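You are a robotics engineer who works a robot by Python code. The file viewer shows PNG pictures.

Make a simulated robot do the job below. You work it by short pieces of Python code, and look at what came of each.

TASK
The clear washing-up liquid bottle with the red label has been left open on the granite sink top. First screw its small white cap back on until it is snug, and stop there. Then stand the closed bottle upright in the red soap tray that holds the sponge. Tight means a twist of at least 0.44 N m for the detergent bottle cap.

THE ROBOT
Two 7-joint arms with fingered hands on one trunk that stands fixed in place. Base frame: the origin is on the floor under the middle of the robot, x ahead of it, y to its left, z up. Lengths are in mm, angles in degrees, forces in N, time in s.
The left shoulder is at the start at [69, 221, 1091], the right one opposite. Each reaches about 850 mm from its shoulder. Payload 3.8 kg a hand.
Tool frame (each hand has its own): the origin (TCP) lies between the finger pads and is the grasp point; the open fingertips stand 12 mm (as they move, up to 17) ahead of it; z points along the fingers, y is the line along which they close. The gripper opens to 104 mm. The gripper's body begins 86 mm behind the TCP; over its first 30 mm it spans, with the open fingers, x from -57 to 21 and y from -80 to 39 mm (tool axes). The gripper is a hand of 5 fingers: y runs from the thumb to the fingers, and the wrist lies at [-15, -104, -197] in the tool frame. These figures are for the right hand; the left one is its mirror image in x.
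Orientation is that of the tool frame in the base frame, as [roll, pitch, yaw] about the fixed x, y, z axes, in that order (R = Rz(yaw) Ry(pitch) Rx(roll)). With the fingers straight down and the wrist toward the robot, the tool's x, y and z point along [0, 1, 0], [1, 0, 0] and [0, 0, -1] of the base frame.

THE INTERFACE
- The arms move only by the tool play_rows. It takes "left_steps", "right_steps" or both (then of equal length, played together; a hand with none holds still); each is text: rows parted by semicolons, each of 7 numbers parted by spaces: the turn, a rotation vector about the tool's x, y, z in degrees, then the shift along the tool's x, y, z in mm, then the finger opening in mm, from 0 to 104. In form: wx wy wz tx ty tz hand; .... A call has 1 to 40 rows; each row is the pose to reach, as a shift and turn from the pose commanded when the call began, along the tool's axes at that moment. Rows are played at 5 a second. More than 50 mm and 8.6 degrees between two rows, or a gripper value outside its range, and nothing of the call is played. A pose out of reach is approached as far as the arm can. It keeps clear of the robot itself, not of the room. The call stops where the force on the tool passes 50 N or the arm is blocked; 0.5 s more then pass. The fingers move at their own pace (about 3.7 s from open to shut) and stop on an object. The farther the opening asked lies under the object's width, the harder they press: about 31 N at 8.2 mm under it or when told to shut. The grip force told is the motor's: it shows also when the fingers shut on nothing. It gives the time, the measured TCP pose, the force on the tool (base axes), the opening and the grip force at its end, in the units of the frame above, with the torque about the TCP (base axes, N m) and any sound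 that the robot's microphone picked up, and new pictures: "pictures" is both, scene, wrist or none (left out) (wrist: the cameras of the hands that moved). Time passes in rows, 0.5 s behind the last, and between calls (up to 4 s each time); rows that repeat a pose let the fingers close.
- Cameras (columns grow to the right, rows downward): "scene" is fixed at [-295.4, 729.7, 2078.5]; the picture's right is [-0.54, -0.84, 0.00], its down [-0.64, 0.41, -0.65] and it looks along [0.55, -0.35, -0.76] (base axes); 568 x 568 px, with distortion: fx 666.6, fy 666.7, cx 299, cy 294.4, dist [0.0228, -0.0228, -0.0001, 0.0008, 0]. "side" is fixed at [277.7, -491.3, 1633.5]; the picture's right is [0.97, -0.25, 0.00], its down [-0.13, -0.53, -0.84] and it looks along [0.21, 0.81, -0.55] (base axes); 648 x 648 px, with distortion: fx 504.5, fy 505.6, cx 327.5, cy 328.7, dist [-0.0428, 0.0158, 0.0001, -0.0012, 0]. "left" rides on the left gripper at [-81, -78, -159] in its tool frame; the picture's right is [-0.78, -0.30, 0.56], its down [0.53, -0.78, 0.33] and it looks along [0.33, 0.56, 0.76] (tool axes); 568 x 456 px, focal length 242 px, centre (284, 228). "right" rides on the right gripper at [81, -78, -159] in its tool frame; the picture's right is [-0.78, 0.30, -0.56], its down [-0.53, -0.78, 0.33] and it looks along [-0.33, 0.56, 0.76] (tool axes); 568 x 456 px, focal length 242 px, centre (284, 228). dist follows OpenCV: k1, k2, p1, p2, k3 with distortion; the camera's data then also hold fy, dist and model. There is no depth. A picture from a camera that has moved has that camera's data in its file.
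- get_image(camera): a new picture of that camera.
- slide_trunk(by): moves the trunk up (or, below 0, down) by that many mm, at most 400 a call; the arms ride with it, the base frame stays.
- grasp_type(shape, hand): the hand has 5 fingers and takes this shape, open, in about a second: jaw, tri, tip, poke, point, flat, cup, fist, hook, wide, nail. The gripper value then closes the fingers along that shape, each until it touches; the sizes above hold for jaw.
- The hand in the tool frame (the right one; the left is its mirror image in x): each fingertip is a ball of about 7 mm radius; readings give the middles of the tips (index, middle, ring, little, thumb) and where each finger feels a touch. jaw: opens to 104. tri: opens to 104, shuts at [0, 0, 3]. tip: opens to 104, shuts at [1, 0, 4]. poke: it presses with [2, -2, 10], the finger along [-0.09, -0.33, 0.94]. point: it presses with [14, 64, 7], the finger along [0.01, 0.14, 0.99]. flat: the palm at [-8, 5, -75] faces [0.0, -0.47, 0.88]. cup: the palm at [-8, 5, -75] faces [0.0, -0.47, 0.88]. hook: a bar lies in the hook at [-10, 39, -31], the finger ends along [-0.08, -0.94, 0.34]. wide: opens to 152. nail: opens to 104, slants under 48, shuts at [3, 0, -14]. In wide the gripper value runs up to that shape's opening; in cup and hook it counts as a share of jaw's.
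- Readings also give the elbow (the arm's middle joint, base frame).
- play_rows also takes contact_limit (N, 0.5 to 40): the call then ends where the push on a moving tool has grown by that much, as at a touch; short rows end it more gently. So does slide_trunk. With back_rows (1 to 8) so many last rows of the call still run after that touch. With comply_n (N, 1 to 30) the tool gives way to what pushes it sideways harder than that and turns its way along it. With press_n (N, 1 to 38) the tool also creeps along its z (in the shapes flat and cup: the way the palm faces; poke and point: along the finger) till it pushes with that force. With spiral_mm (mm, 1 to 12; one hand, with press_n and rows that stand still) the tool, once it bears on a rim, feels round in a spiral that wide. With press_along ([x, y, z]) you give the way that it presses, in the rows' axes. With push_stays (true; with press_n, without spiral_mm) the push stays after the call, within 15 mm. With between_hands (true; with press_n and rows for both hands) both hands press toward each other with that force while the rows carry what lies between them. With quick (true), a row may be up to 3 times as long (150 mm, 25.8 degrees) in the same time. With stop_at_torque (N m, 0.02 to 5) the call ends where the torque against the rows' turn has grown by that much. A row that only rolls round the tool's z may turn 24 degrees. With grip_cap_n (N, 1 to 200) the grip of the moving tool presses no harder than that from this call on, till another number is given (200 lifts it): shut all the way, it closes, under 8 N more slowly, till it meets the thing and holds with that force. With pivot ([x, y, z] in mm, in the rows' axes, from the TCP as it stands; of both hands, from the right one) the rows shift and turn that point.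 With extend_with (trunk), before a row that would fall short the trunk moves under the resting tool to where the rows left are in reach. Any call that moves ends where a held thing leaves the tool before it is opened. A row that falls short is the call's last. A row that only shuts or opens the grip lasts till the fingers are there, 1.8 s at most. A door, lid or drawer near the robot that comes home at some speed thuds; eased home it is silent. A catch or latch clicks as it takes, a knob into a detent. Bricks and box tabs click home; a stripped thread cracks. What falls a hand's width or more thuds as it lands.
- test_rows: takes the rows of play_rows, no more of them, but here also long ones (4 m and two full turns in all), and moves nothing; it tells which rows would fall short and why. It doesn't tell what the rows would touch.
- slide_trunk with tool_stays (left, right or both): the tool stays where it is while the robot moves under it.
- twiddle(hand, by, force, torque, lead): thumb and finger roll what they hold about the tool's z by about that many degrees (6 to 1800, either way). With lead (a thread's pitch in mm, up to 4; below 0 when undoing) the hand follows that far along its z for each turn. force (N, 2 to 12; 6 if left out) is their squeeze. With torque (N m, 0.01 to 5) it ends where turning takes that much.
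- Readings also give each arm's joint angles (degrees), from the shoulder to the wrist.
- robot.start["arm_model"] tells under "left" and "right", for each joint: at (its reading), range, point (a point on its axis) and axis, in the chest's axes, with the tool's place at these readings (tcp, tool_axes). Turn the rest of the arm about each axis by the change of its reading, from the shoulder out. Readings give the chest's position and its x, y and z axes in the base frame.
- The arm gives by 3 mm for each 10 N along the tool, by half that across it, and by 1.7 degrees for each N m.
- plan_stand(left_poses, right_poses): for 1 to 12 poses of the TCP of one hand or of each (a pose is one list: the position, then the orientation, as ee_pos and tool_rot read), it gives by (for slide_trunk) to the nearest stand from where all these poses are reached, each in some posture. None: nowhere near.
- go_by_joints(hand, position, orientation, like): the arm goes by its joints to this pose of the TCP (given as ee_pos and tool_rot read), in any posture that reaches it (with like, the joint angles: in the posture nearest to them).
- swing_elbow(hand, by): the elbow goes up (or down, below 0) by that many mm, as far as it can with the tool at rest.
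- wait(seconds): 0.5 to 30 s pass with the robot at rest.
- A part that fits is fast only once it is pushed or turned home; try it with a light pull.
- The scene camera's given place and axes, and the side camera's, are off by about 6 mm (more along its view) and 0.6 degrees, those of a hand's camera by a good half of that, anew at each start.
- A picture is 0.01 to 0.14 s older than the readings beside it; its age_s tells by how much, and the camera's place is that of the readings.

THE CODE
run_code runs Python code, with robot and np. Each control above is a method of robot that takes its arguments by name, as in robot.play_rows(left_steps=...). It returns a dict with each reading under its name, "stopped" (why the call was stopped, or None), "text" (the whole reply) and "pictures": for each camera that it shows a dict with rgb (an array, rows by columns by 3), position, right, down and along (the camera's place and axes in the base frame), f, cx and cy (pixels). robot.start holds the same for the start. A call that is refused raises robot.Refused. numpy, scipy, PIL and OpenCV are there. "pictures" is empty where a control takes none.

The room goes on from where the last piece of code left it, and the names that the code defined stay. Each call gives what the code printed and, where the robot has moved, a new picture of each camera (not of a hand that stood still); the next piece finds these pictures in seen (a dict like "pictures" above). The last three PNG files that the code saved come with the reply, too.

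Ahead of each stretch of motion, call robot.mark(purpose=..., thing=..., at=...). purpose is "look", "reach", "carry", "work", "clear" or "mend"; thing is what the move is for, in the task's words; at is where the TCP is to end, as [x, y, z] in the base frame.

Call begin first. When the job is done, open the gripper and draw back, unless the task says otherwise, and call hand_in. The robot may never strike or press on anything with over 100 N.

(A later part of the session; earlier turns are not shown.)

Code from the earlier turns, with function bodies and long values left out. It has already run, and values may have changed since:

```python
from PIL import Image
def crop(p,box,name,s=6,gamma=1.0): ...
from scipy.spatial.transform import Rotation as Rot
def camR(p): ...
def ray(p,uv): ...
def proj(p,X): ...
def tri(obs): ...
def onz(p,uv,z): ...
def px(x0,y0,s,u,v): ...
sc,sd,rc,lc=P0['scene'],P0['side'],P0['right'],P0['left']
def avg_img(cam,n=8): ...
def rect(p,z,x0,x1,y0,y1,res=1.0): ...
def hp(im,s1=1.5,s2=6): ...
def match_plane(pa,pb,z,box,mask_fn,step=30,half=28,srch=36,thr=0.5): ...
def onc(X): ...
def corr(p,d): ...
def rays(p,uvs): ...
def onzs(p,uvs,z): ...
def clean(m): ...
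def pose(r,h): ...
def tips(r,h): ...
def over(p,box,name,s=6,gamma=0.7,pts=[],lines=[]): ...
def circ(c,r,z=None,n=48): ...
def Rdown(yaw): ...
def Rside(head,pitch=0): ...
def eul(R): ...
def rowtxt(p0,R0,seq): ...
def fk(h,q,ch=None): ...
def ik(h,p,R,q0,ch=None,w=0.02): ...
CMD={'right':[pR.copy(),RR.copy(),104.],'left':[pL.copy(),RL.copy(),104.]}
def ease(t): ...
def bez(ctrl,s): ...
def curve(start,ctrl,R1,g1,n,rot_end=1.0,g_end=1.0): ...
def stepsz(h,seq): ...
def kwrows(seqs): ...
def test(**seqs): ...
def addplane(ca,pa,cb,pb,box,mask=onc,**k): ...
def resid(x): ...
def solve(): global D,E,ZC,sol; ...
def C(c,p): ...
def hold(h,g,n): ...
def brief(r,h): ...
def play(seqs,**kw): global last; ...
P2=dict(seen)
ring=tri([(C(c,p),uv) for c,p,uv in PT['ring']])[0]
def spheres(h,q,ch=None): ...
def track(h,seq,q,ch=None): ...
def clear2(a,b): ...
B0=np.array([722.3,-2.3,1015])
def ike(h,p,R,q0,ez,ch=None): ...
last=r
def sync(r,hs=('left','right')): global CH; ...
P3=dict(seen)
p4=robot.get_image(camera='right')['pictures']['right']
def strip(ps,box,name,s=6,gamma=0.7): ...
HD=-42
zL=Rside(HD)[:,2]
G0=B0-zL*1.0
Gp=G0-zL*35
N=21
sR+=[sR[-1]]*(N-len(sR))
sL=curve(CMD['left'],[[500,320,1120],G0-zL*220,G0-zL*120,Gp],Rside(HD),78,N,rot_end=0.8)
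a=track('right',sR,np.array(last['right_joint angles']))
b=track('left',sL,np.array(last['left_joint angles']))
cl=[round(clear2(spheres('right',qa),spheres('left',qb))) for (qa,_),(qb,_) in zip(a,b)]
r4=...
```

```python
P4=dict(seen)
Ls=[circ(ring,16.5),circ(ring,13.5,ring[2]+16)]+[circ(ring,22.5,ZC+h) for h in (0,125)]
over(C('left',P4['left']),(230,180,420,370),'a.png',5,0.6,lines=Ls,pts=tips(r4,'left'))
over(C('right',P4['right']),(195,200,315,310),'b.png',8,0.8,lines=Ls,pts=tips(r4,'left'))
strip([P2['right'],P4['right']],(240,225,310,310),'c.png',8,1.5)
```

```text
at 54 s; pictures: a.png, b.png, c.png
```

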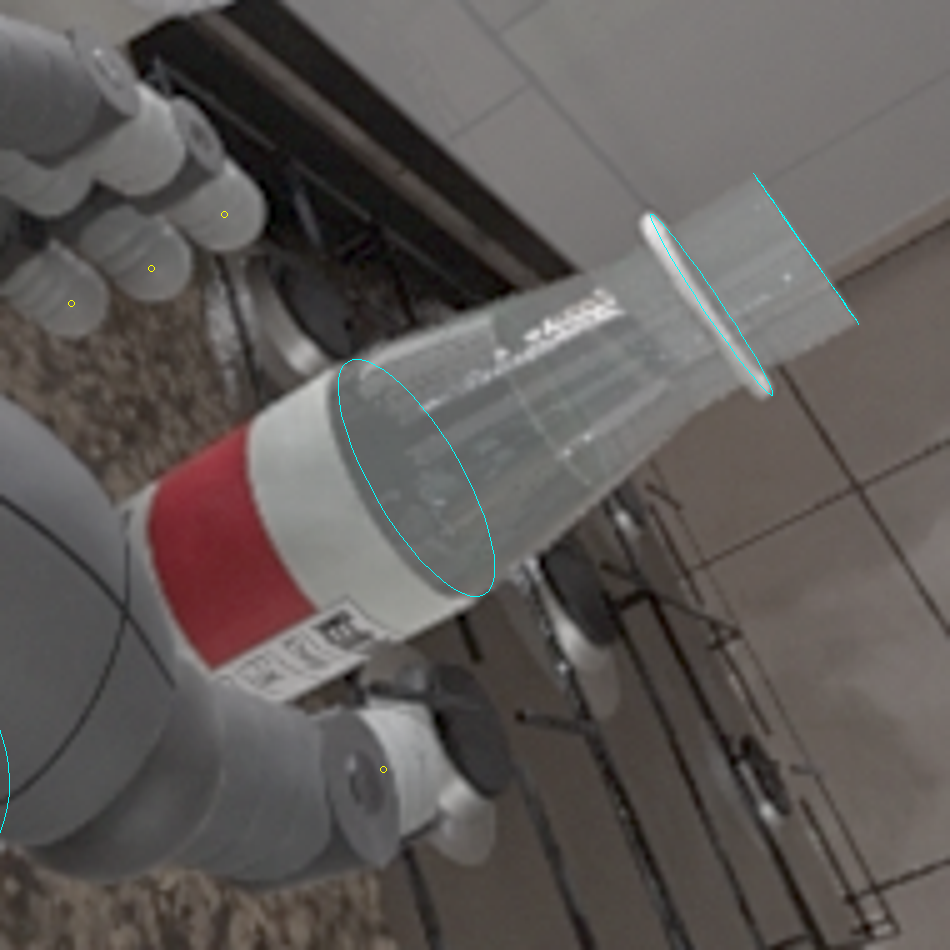

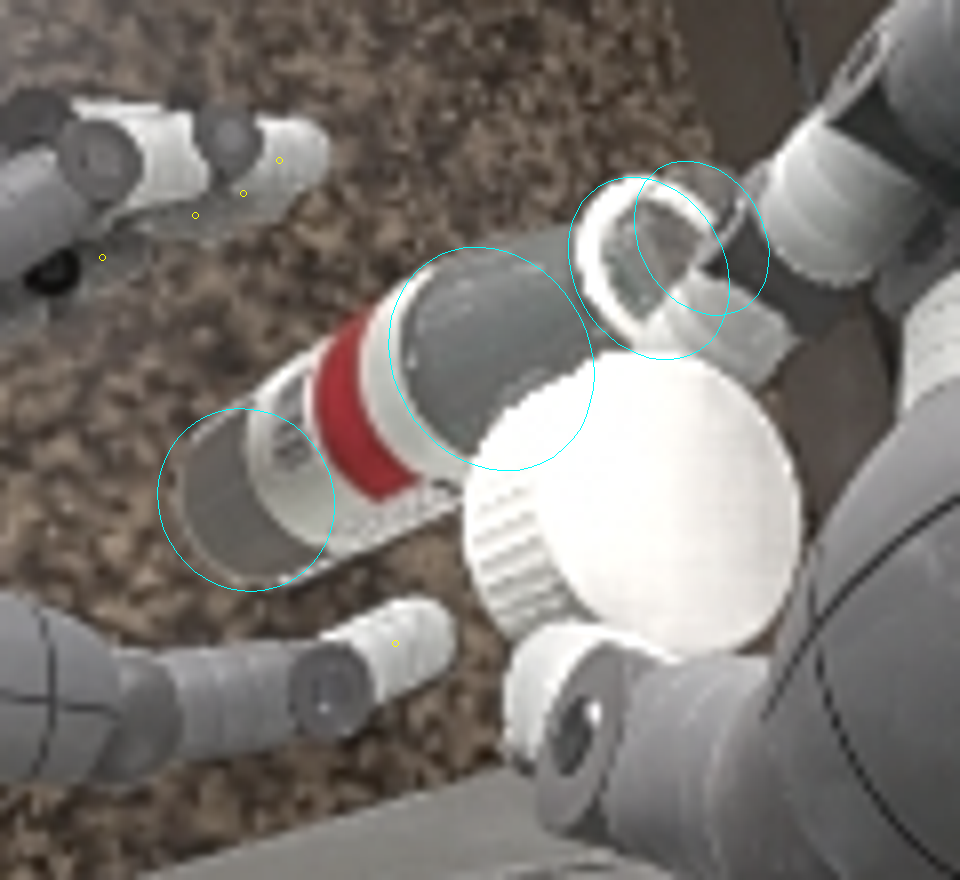

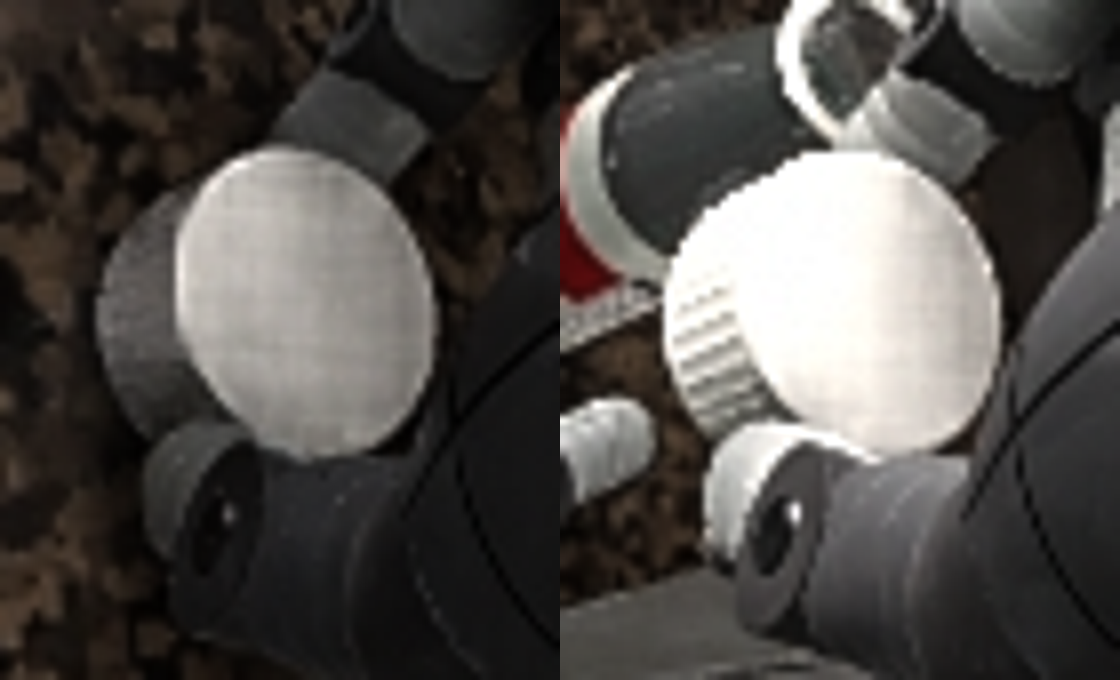

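```python
G0=np.array([723.0,-2.3,1013])-zL*1.5
sL=curve(CMD['left'],[G0],Rside(HD),58,5)
sL+=[(G0,Rside(HD),30)]*4
robot.mark(purpose='reach',thing='washing-up liquid bottle',at=G0.tolist())
r5=play({'left':sL},grip_cap_n=25,pictures='both')
P5=r5['pictures']
over(C('left',P5['left']),(250,190,450,390),'a.png',5,0.6,lines=Ls,pts=tips(r5,'left'))
over(C('side',P5['side']),(470,395,560,515),'b.png',8,0.6,lines=Ls,pts=tips(r5,'left'))
```

```text
t 56.8 stopped None
  left_ee_pos [721.7, -0.5, 1014.7]
  left_tool_rot [108.1, 89.7, 66.2]
  left_force [-0.3, 0.0, 0.3]
  left_mean force [0.51, 0.07, 0.61]
  left_wrist_torque [0.02, -0.02, -0.03]
  left_gripper_width 34.5
  left_grip_force 18.2
  left_shape jaw
  left_fingertips [[-6.0, 25.5, 4.1], [10.8, 26.2, 4.7], [27.6, 26.0, -0.1], [42.8, 24.6, -12.0], [0.3, -26.3, 2.4]]
  left_touch [[-6.0, 20.8, 3.7], [10.9, 21.0, 2.7], [28.3, 20.8, 0.0], None, [0.1, -21.1, 3.1]]
  left_joint angles [37.9, 0.1, -32.0, 66.8, -59.6, -25.1, 165.3]
  left_elbow [213.8, 207.3, 990.8]
  left joints allow a turn about the tool's z of [0.0, -150.0]
  trunk travel left (down, up) [-295.0, 162.0]
  chest position [-9.3, 0.5, 1222.3]
Traceback (most recent call last):
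  File "code24", line 9, in <module>
    over(C('side',P5['side']),(470,395,560,515),'b.png',8,0.6,lines=Ls,pts=tips(r5,'left'))
                  ~~^^^^^^^^
KeyError: 'side'
at 57 s; pictures: scene, left, side, a.png
```

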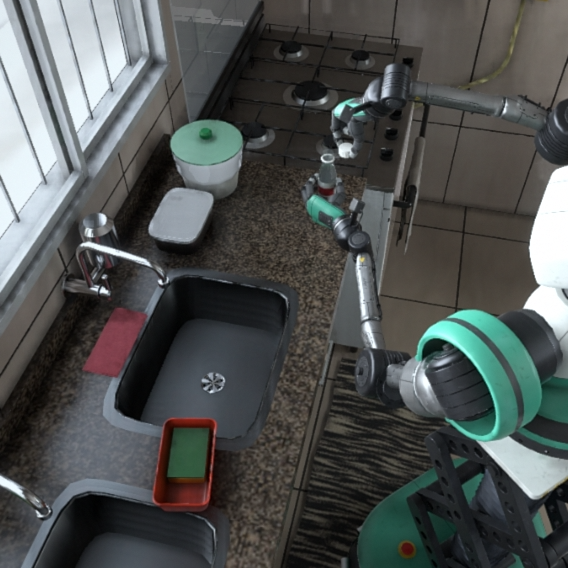

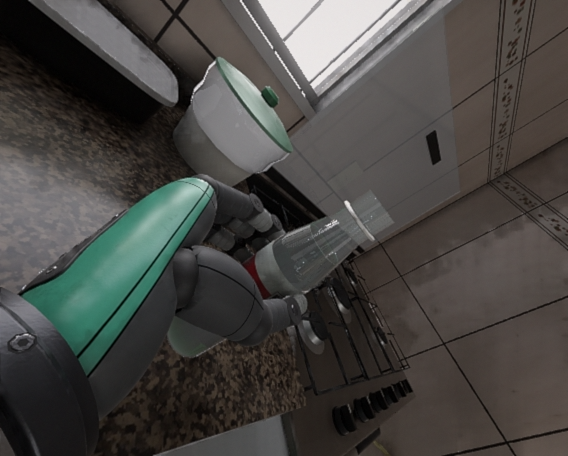

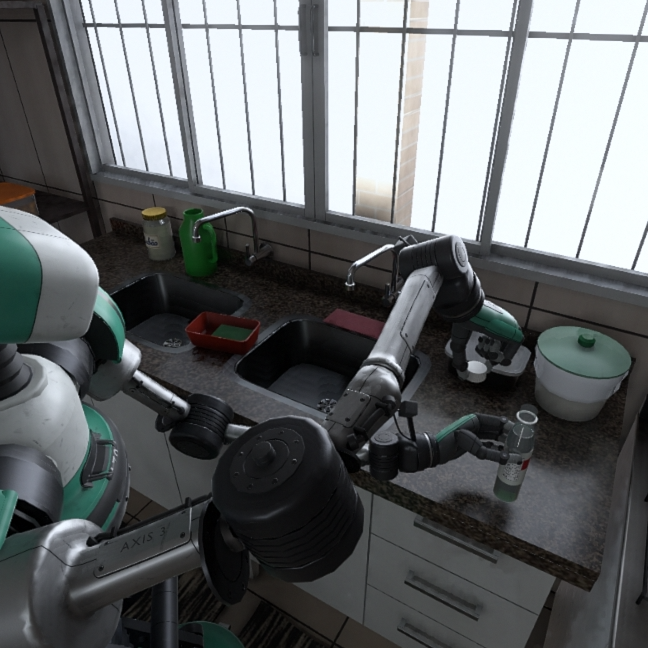

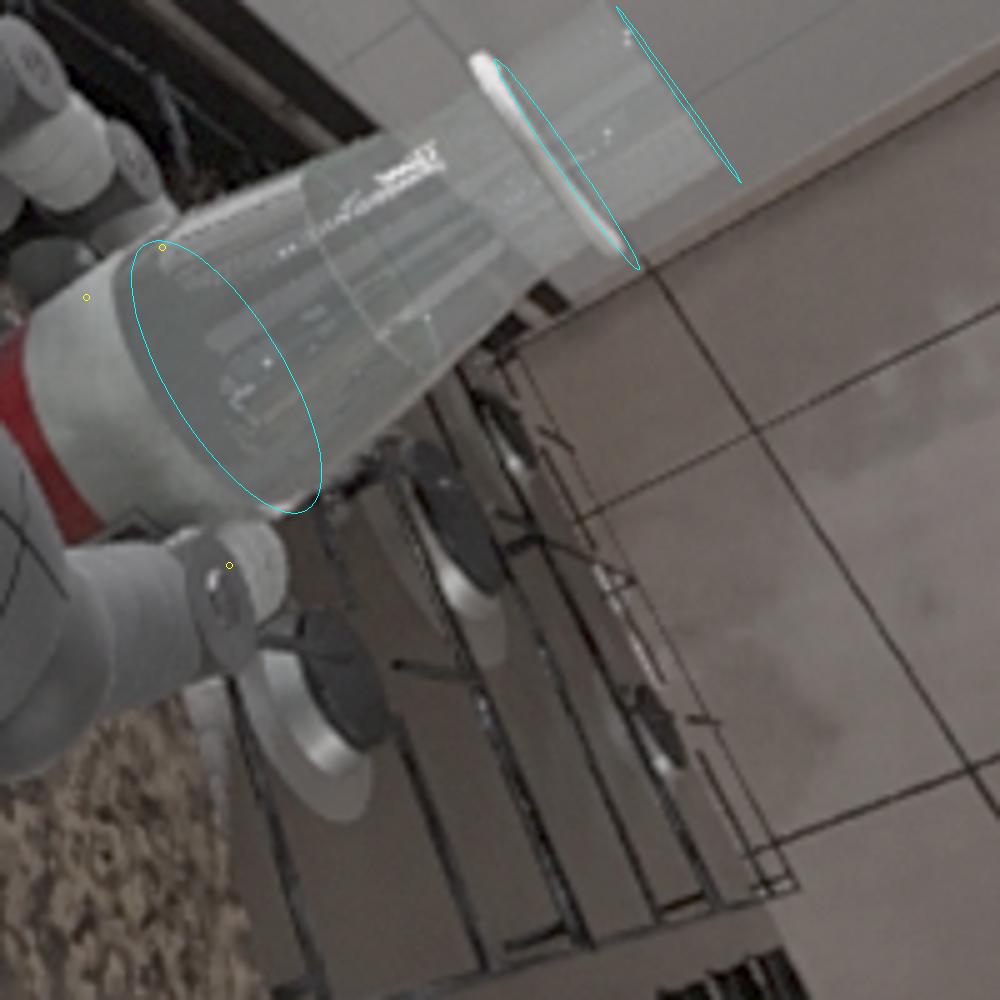

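```python
P5=dict(seen);P5['right']=robot.get_image(camera='right')['pictures']['right'];pl=robot.get_image(camera='left')['pictures']['left'];ps=robot.get_image(camera='side')['pictures']['side']
strip([P4['side'],P5['side'],ps],(480,395,550,510),'a.png',7,0.6)
strip([P4['right'],P5['right']],(205,205,295,300),'b.png',8,0.8)
strip([P5['left'],pl],(160,180,410,370),'c.png',3,0.6)
```

```text
at 61 s; pictures: a.png, b.png, c.png
```

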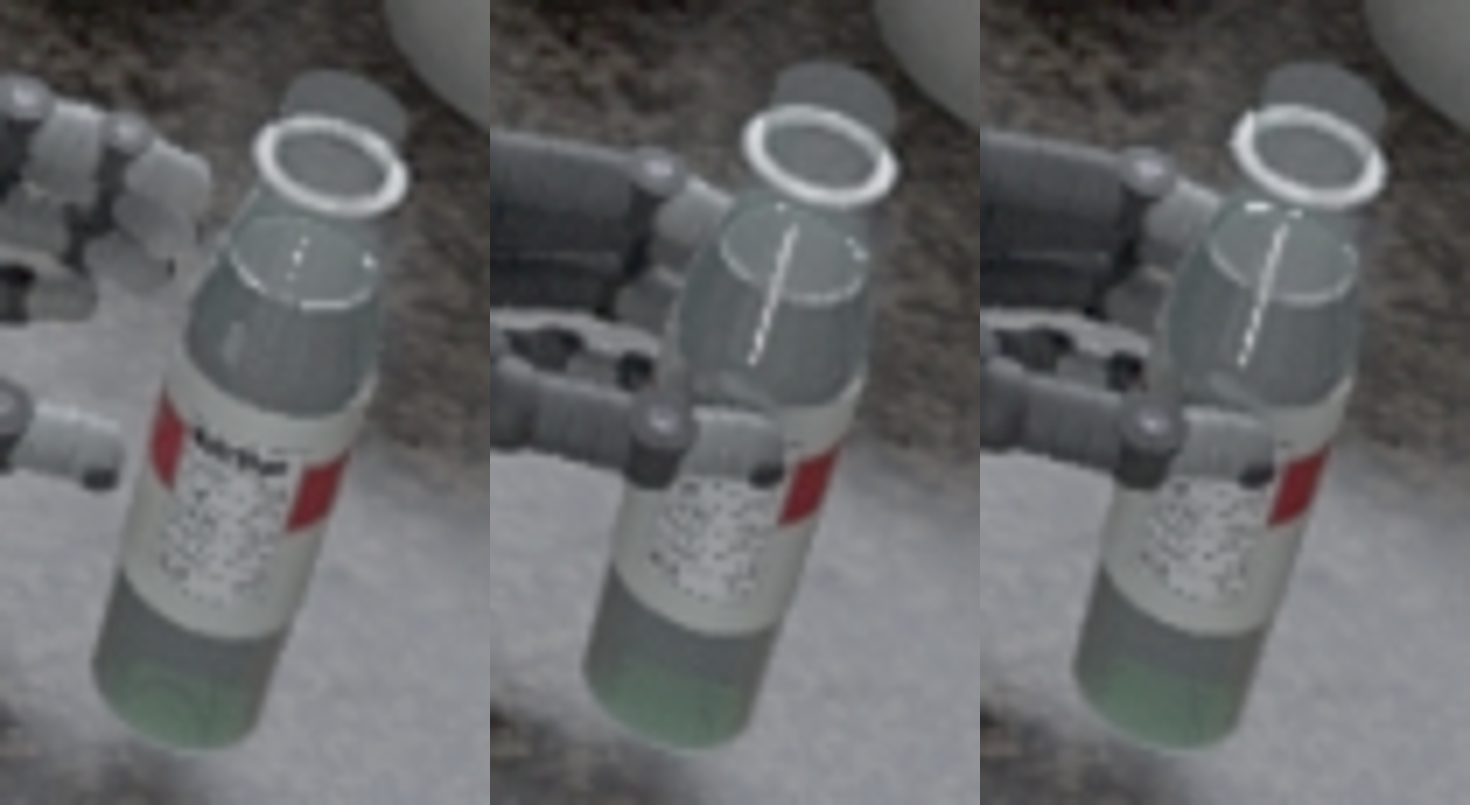

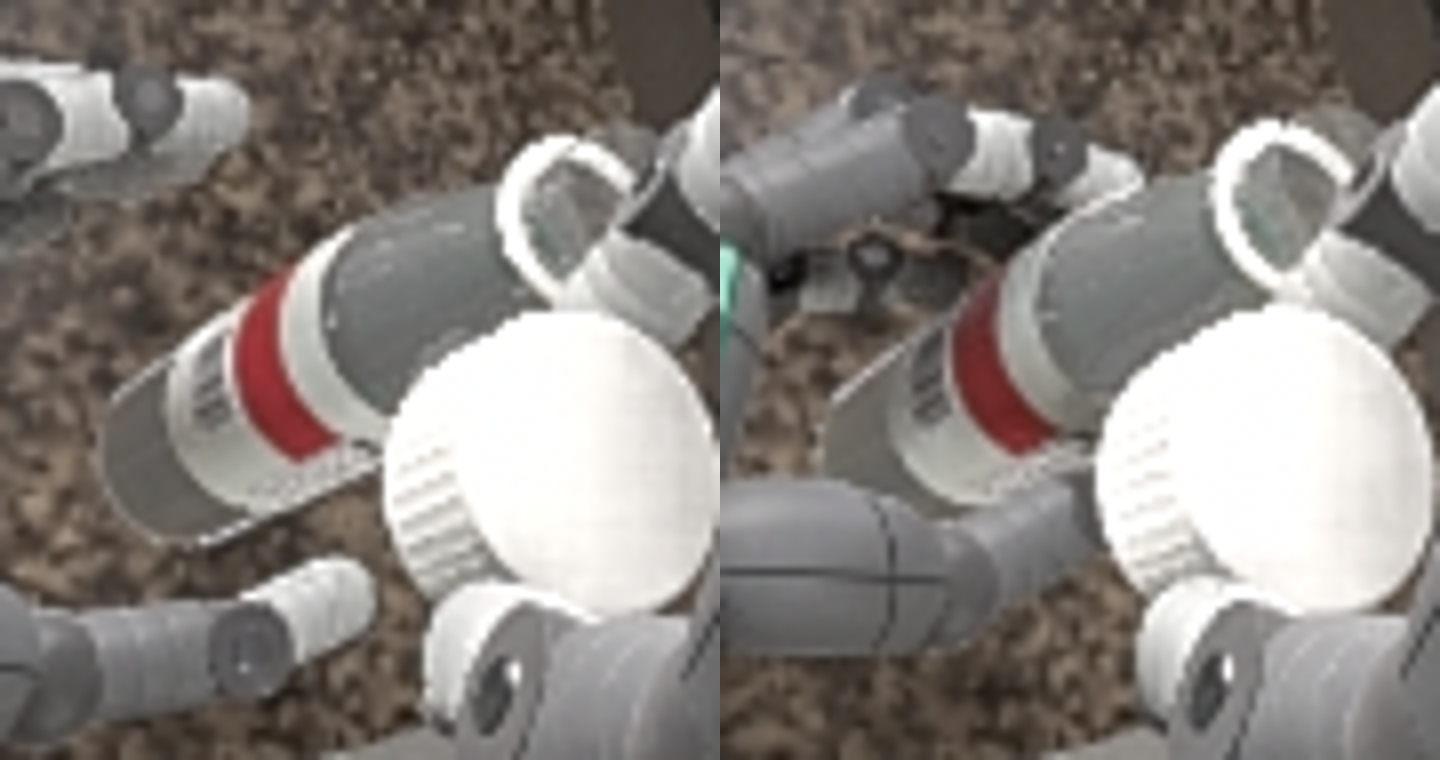

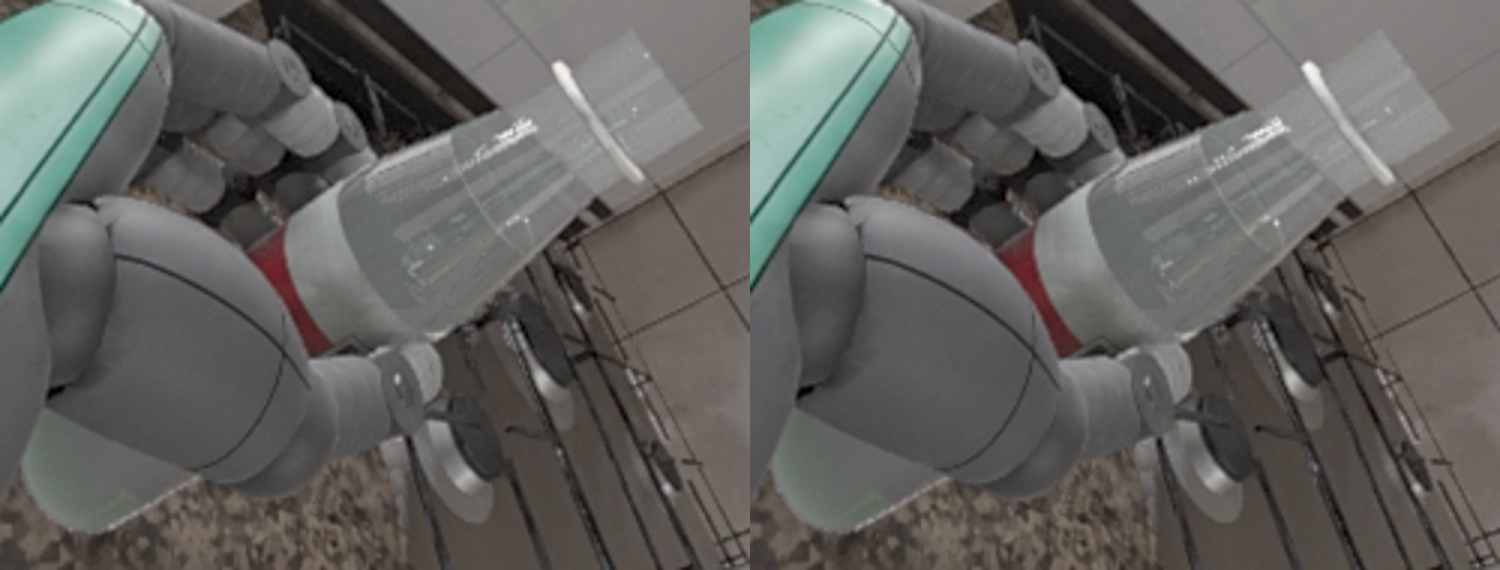

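```python
ring5=tri([(C('side',sd),px(480,395,7,820-490,157)),(C('left',P5['left']),px(250,190,5,551,156))])[0]
ring4=tri([(C('side',sd),px(480,395,7,331,166)),(C('left',P4['left']),px(230,180,5,706,305))])[0]
print(ring4,ring5)
dv=(ring5-ring4)[:2]/181
Rfix=Rot.from_rotvec([dv[1],-dv[0],0]).as_matrix();print(np.degrees(dv))
Rb=Rside(HD).T@Rfix@Rside(HD)   # small turn in the tool frame that sets the bottle plumb
HW=-50;W=np.array([620.,74,1013])
sL=curve(CMD['left'],[G0+[0,0,16],W+[0,0,16],W],Rside(HW)@Rb,26,10,g_end=0.1)
sL+=[sL[-1]]*2
sR=[tuple(CMD['right'])]*4+curve(CMD['right'],[[622,70,1170],[622,72,1128]],Rdown(95),20,8)
a=track('right',sR,np.array(last['right_joint angles']));b=track('left',sL,np.array(last['left_joint angles']))
print([round(clear2(spheres('right',qa),spheres('left',qb))) for (qa,_),(qb,_) in zip(a,b)],a[-1],b[-1])
if test(right=sR,left=sL) and np.abs(np.degrees(dv)).max()<2:
    robot.mark(purpose='carry',thing='washing-up liquid bottle and its cap',at=W.tolist())
    r6=play({'right':sR,'left':sL},pictures='both')
```

```text
[ 722.23   -2.24 1081.15] [ 723.23   -0.29 1081.14]
[0.32 0.62]
[57, 56, 61, 73, 87, 101, 105, 100, 93, 85, 76, 71] (array([ 110.19,    3.05,  -96.58,   59.58, -103.02,   70.66, -124.6 ]), np.float64(0.00027133400202560405)) (array([ 21.62,  25.78, -33.7 ,  99.43, -37.47, -23.55, 156.26]), np.float64(1.3268936720329286e-10))
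{'right': (np.float64(12.862511762420962), 3.657325609805247e-18), 'left': (np.float64(25.222857023151462), 1.092151666149923)}
every row is in reach
left fingertips at the last pose, as now bent (base frame): [[642.0, 88.0, 1021.0], [641.0, 88.0, 1004.0], [640.0, 91.0, 988.0], [630.0, 99.0, 972.0], [601.0, 55.0, 1015.0]]
right fingertips at the last pose, as now bent (base frame): [[642.0, 76.0, 1124.0], [620.0, 64.0, 1186.0], [620.0, 48.0, 1193.0], [620.0, 36.0, 1199.0], [602.0, 71.0, 1125.0]]
t 68.0 stopped None
  right_ee_pos [622.0, 72.3, 1126.4]
  right_tool_rot [-179.8, 0.3, 95.5]
  right_force [0.6, -0.2, 0.4]
  right_wrist_torque [-0.02, -0.01, -0.02]
  right_gripper_width 26.6
  right_grip_force 14.6
  right_shape tip
  right_fingertips [[1.2, 19.7, 3.2], [-9.5, -2.6, -57.4], [-25.3, -4.1, -65.1], [-36.5, -6.7, -71.4], [-0.2, -19.7, 3.5]]
  right_touch [[-0.1, 15.5, 4.4], None, None, None, [0.8, -15.7, 3.4]]
  right_joint angles [109.9, 2.9, -96.6, 59.3, -103.0, 70.5, -125.3]
  right_elbow [314.5, -206.5, 1299.1]
  right joints allow a turn about the tool's z of [40.0, -30.0]
  trunk travel left (down, up) [-295.0, 162.0]
  chest position [-9.0, 0.6, 1222.6]
t 68.0 stopped None
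  left_ee_pos [621.0, 74.7, 1015.0]
  left_tool_rot [109.4, 89.3, 59.6]
  left_force [0.6, 0.6, -2.9]
  left_wrist_torque [0.03, 0.05, -0.01]
  left_gripper_width 32.6
  left_grip_force 24.8
  left_shape jaw
  left_fingertips [[-6.2, 25.0, 4.3], [11.0, 25.5, 3.7], [27.1, 25.8, -0.1], [43.8, 20.7, -11.9], [-0.5, -27.0, 3.0]]
  left_touch [[-6.6, 20.8, 4.6], [10.8, 19.8, 3.1], [26.9, 20.3, -1.3], [42.0, 17.2, -10.0], [0.0, -21.6, 3.4]]
  left_joint angles [19.0, 21.8, -29.2, 99.7, -32.8, -21.6, 146.9]
  left_elbow [128.0, 316.2, 959.5]
  left joints allow a turn about the tool's z of [30.0, -180.0]
  trunk travel left (down, up) [-295.0, 162.0]
  chest position [-9.0, 0.6, 1222.6]
at 68 s; pictures: scene, right, left, side
```

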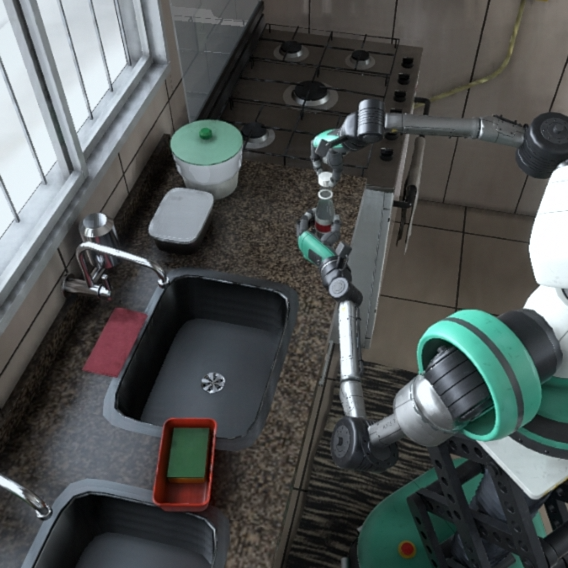

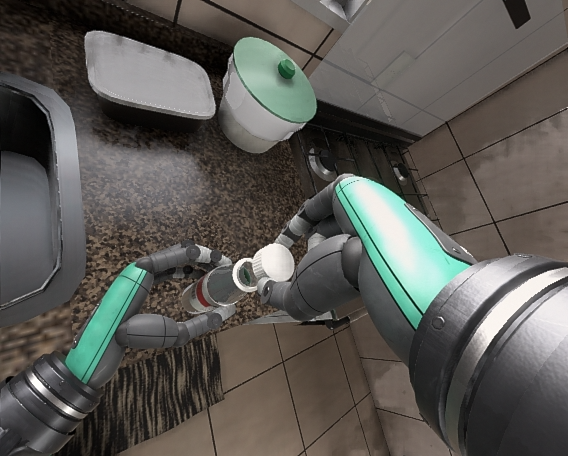

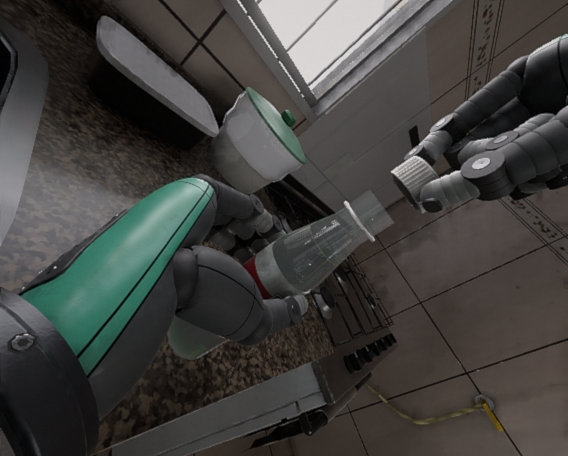

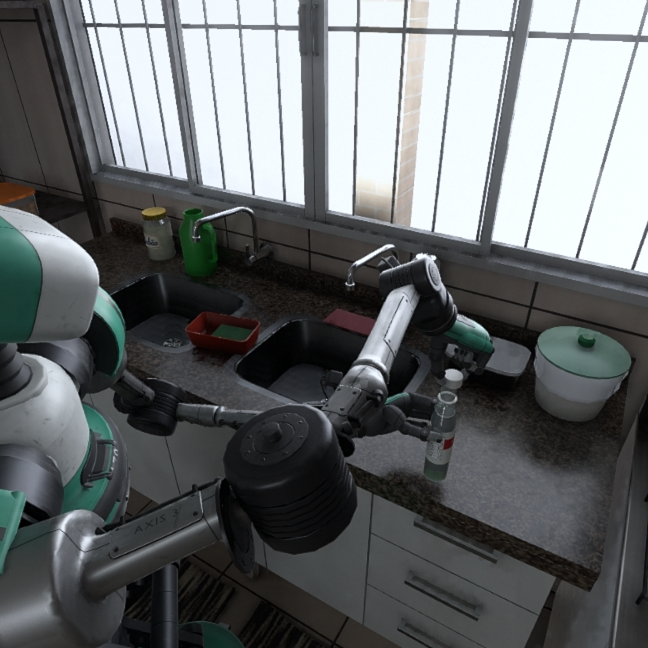

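```python
P6=dict(seen)
pc,Rc=pose(r6,'right');rg6=np.array([622.5,73.5,1082])
ct=pc+[0,0,3.6]
Ls=[circ(rg6,16.5),circ(rg6,13.5,rg6[2]+16),circ(ct,16),circ(ct,16,ct[2]-16),circ(rg6,21,ZC+2)]
over(C('left',P6['left']),(330,140,450,250),'a.png',9,0.7,lines=Ls)
over(C('right',P6['right']),(175,230,305,330),'b.png',9,1.3,lines=Ls)
over(C('side',P6['side']),(410,360,480,490),'c.png',9,0.7,lines=Ls)
```

```text
at 68 s; pictures: a.png, b.png, c.png
```

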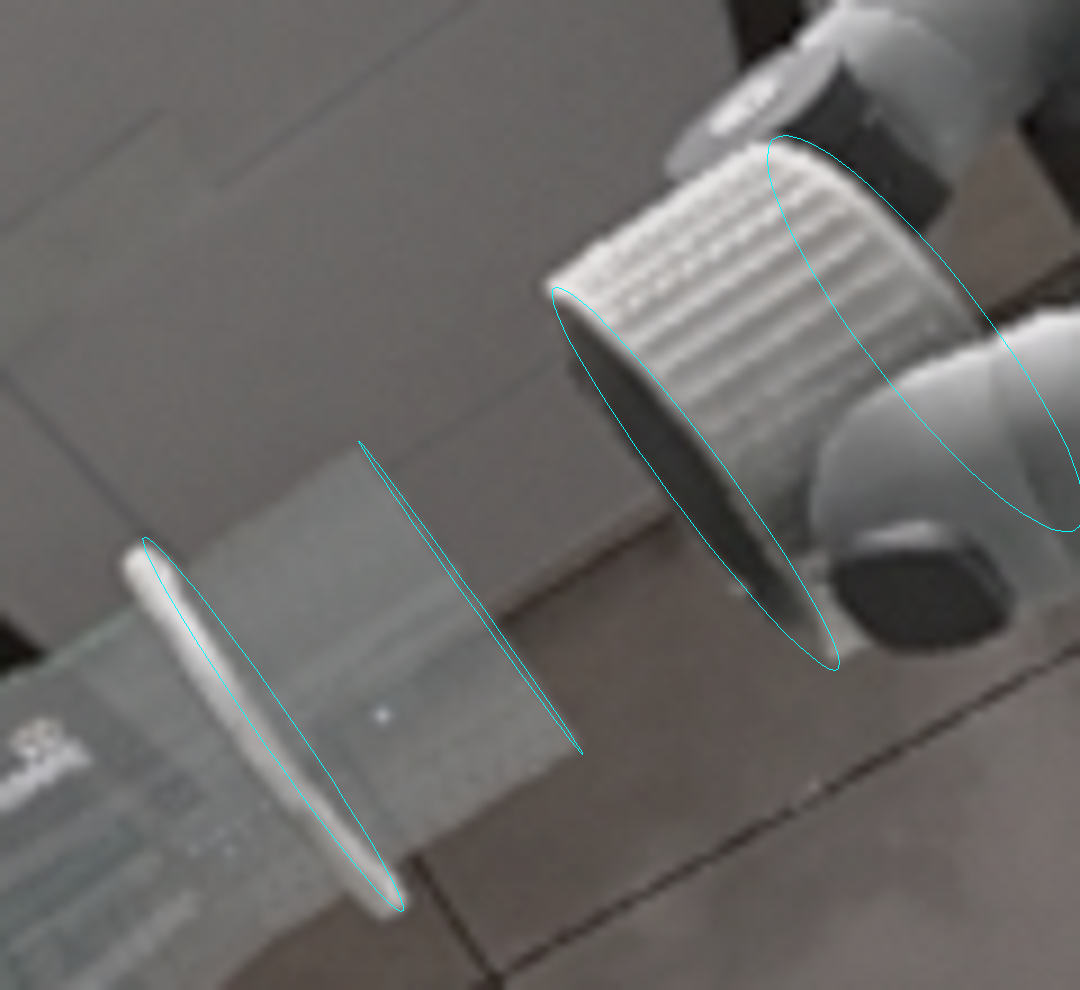

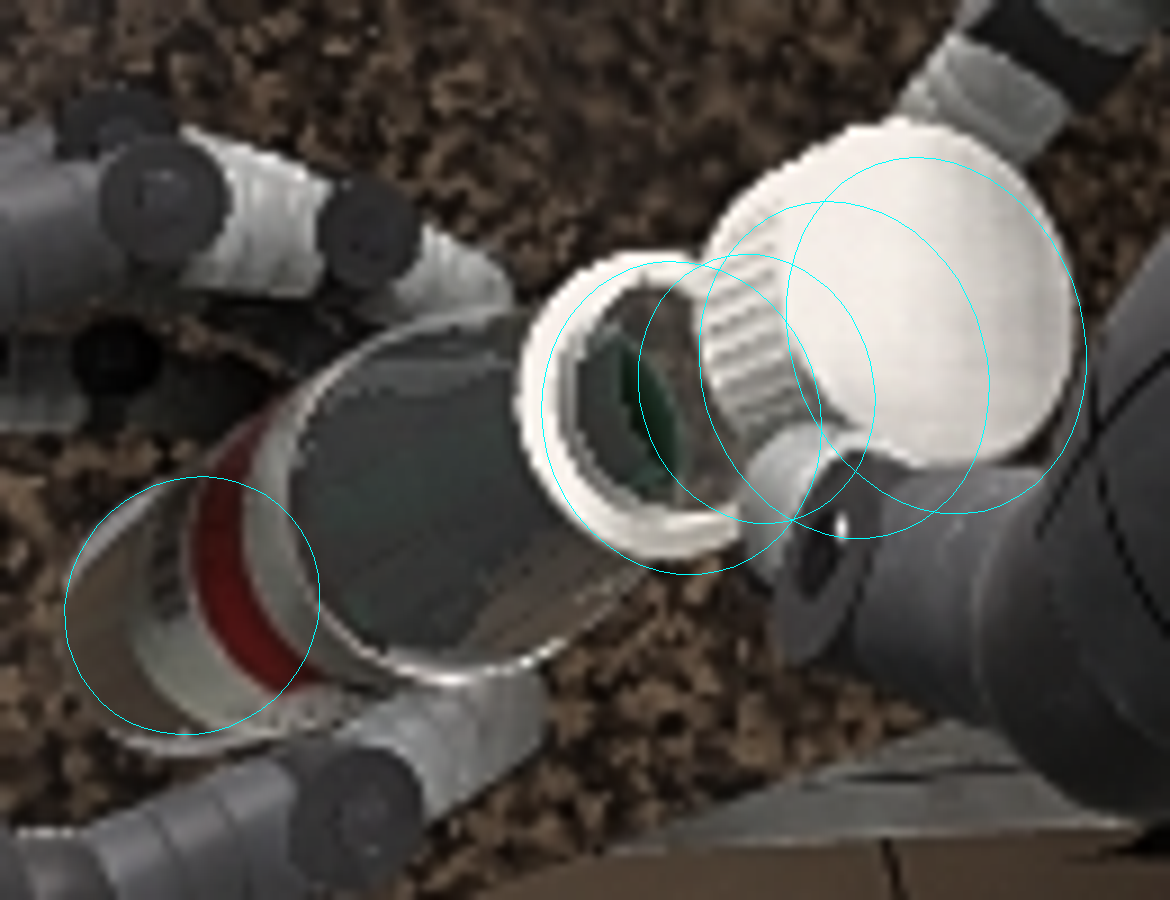

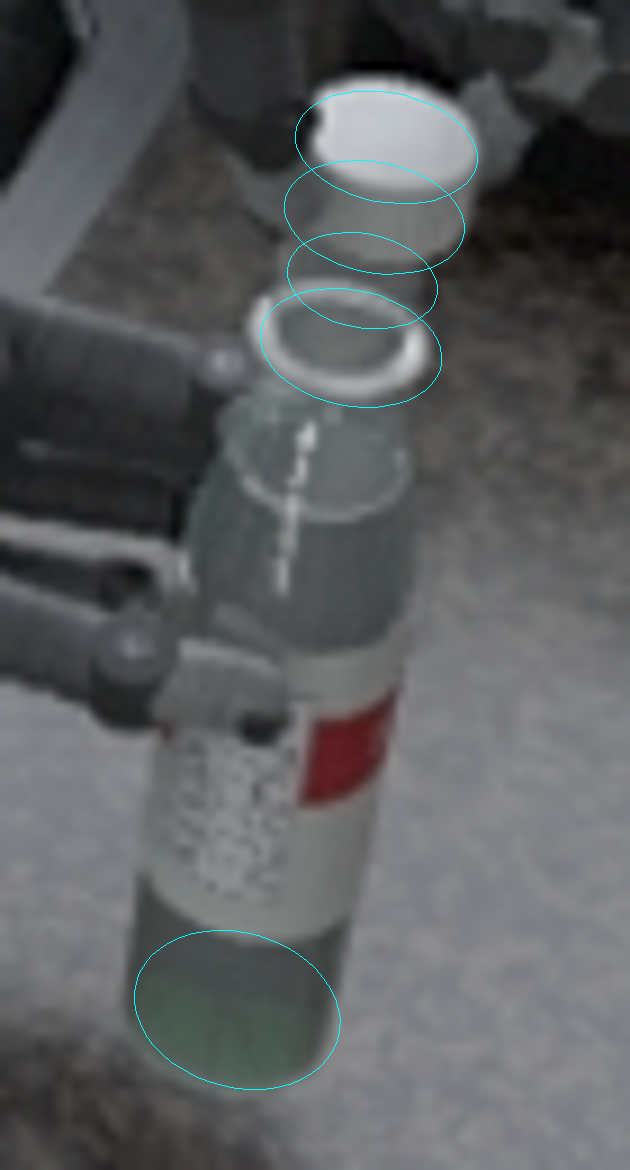

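```python
cl_,cr_,cs_=C('left',P6['left']),C('right',P6['right']),C('side',P6['side'])
ro=[(cl_,px(330,140,9,265,731)),(cr_,px(175,230,9,658,404)),(cs_,px(410,360,9,339,337))]
# cap top centre: offsets of the seen outline from the drawn one
co=[(cl_,proj(cl_,ct)[0]+np.array([-7,3])/9),(cr_,proj(cr_,ct)[0]+np.array([-10,-38])/9),(cs_,proj(cs_,ct)[0]+np.array([4,-14])/9)]
for idx in ([0,1,2],[0,1],[0,2]):
    R_,e1_=tri([ro[i] for i in idx]);C_,e2_=tri([co[i] for i in idx]);print(idx,R_,e1_,C_,e2_,R_-C_)
R_=tri(ro)[0];C_=tri(co)[0]
Ls=[circ(R_,16.5),circ(R_,13.5,R_[2]+16.3),circ(C_,16),circ(C_,16,C_[2]-16),circ(R_,22,R_[2]-180),circ(R_,22,R_[2]-57)]
over(cl_,(150,140,450,380),'a.png',4,0.7,lines=Ls)
over(cs_,(410,360,480,490),'c.png',9,0.7,lines=Ls)
```

```text
[0, 1, 2] [ 621.16   75.64 1081.81] [1.89 1.29 0.84] [ 623.68   73.75 1130.43] [2.02 1.31 1.02] [ -2.51   1.89 -48.62]
[0, 1] [ 621.48   75.16 1081.06] [1.51 1.51] [ 624.13   73.14 1129.68] [1.55 1.55] [ -2.65   2.02 -48.62]
[0, 2] [ 620.56   74.74 1082.25] [1.19 1.19] [ 623.1    72.81 1130.84] [1.35 1.35] [ -2.54   1.93 -48.59]
at 68 s; pictures: a.png, c.png
```

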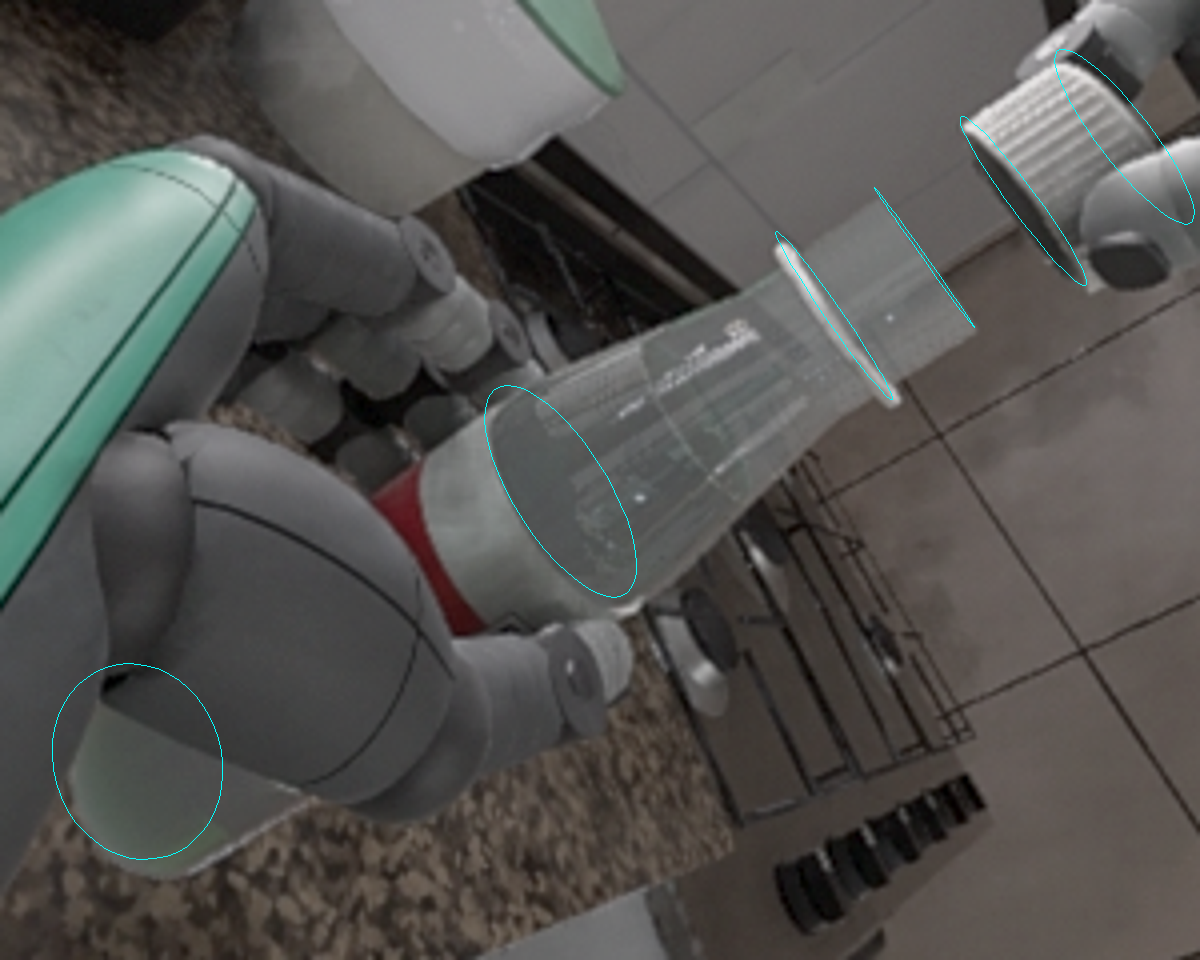

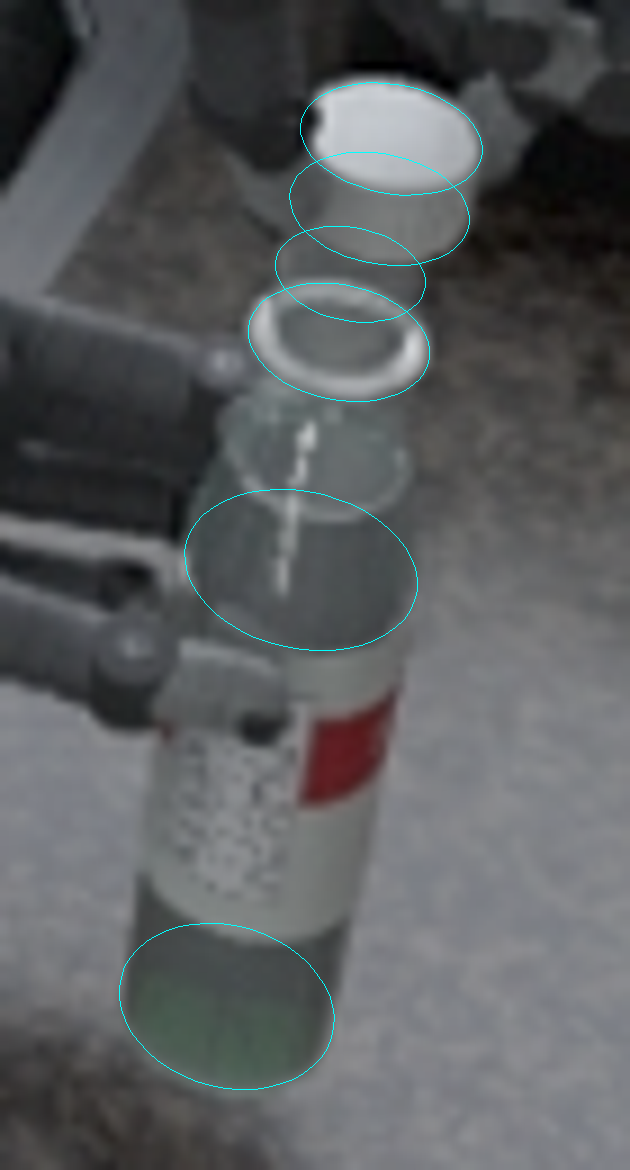

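```python
pt=CMD['right'][0]+[-2.55,1.95,-15]
robot.mark(purpose='carry',thing='small white cap',at=[float(pt[0]),float(pt[1]),1100])
sR=curve(CMD['right'],[pt+[0,0,8],pt],CMD['right'][1],20,3)
sL=curve(CMD['left'],[CMD['left'][0]+[0,0,-1.2]],CMD['left'][1],26,3)
r=play({'right':sR,'left':sL})
r7=play({'right':hold('right',20,8)},press_n=4,pictures='both')
brief(r7,'left')
P7={c:robot.get_image(camera=c)['pictures'][c] for c in ('left',)}
crop(P7['left'],(320,150,440,260),'a.png',8,0.7)
```

```text
t 69.0 stopped None
  right_ee_pos [619.8, 74.4, 1112.0]
  right_tool_rot [-179.8, 0.3, 95.5]
  right_force [-1.0, -1.0, -0.3]
  right_wrist_torque [-0.01, -0.01, 0.0]
  right_gripper_width 26.6
  right_grip_force 14.8
  right_shape tip
  right_fingertips [[1.2, 19.7, 3.2], [-9.5, -2.6, -57.4], [-25.3, -4.1, -65.1], [-36.5, -6.7, -71.4], [-0.2, -19.7, 3.5]]
  right_touch [[0.0, 15.5, 4.2], None, None, None, [2.5, -15.2, 2.5]]
  right_joint angles [109.0, 3.3, -97.4, 61.0, -104.1, 69.6, -123.5]
  right_elbow [317.4, -206.5, 1292.1]
  right joints allow a turn about the tool's z of [40.0, -30.0]
  trunk travel left (down, up) [-295.0, 162.0]
  chest position [-9.2, 0.6, 1222.6]
t 69.0 stopped None
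  left_ee_pos [618.8, 73.1, 1014.1]
  left_tool_rot [109.4, 89.3, 59.6]
  left_force [0.3, 0.3, -0.8]
  left_wrist_torque [0.0, 0.0, -0.01]
  left_gripper_width 32.6
  left_grip_force 24.9
  left_shape jaw
  left_fingertips [[-6.2, 25.0, 4.3], [11.4, 25.5, 3.1], [27.1, 25.8, -0.1], [43.8, 20.7, -11.9], [-0.5, -27.0, 3.0]]
  left_touch [[-6.0, 21.4, 3.7], [10.4, 20.4, 2.4], [26.8, 20.3, -1.2], [43.3, 17.0, -10.5], [-0.1, -21.7, 3.0]]
  left_joint angles [18.8, 21.5, -29.1, 99.6, -33.1, -21.4, 146.9]
  left_elbow [129.1, 314.3, 959.9]
  left joints allow a turn about the tool's z of [30.0, -180.0]
  trunk travel left (down, up) [-295.0, 162.0]
  chest position [-9.2, 0.6, 1222.6]
t 70.9 stopped None
  right_ee_pos [619.3, 75.5, 1100.4]
  right_tool_rot [-179.9, 0.3, 95.5]
  right_force [-0.3, -1.3, 1.7]
  right_mean force [-0.05, -0.26, 0.12]
  right_wrist_torque [0.01, -0.01, -0.03]
  right_gripper_width 26.6
  right_grip_force 14.9
  right_shape tip
  right_fingertips [[1.2, 19.7, 3.2], [-9.5, -2.6, -57.4], [-25.3, -4.1, -65.1], [-36.5, -6.7, -71.4], [-0.2, -19.7, 3.5]]
  right_touch [[-0.1, 16.2, 4.1], None, None, None, [0.5, -15.0, 2.5]]
  right_joint angles [108.1, 3.5, -98.2, 61.7, -104.9, 68.6, -122.5]
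  right_elbow [315.6, -208.0, 1290.5]
  right joints allow a turn about the tool's z of [40.0, -30.0]
  trunk travel left (down, up) [-295.0, 162.0]
  chest position [-9.6, 0.6, 1222.6]
t 70.9 stopped None
  left_ee_pos [618.4, 73.5, 1014.0]
  left_tool_rot [117.2, 89.3, 67.4]
  left_force [-0.1, 1.6, -2.0]
  left_mean force [-0.03, 0.09, -0.54]
  left_wrist_torque [0.01, -0.04, -0.01]
  left_gripper_width 32.6
  left_grip_force 25.1
  left_shape jaw
  left_fingertips [[-6.2, 25.0, 4.3], [11.4, 25.5, 3.1], [27.1, 25.8, -0.1], [43.8, 20.7, -11.9], [-0.5, -27.0, 3.0]]
  left_touch [[-5.8, 22.1, 3.9], [11.6, 20.3, 2.8], [27.1, 20.1, -0.2], [42.7, 17.0, -9.2], [-1.1, -21.6, 2.8]]
  left_joint angles [18.8, 21.6, -29.1, 99.6, -33.0, -21.5, 146.9]
  left_elbow [129.1, 314.3, 959.9]
  trunk travel left (down, up) [-295.0, 162.0]
  chest position [-9.6, 0.6, 1222.6]
at 71 s; pictures: scene, right, side, a.png
```

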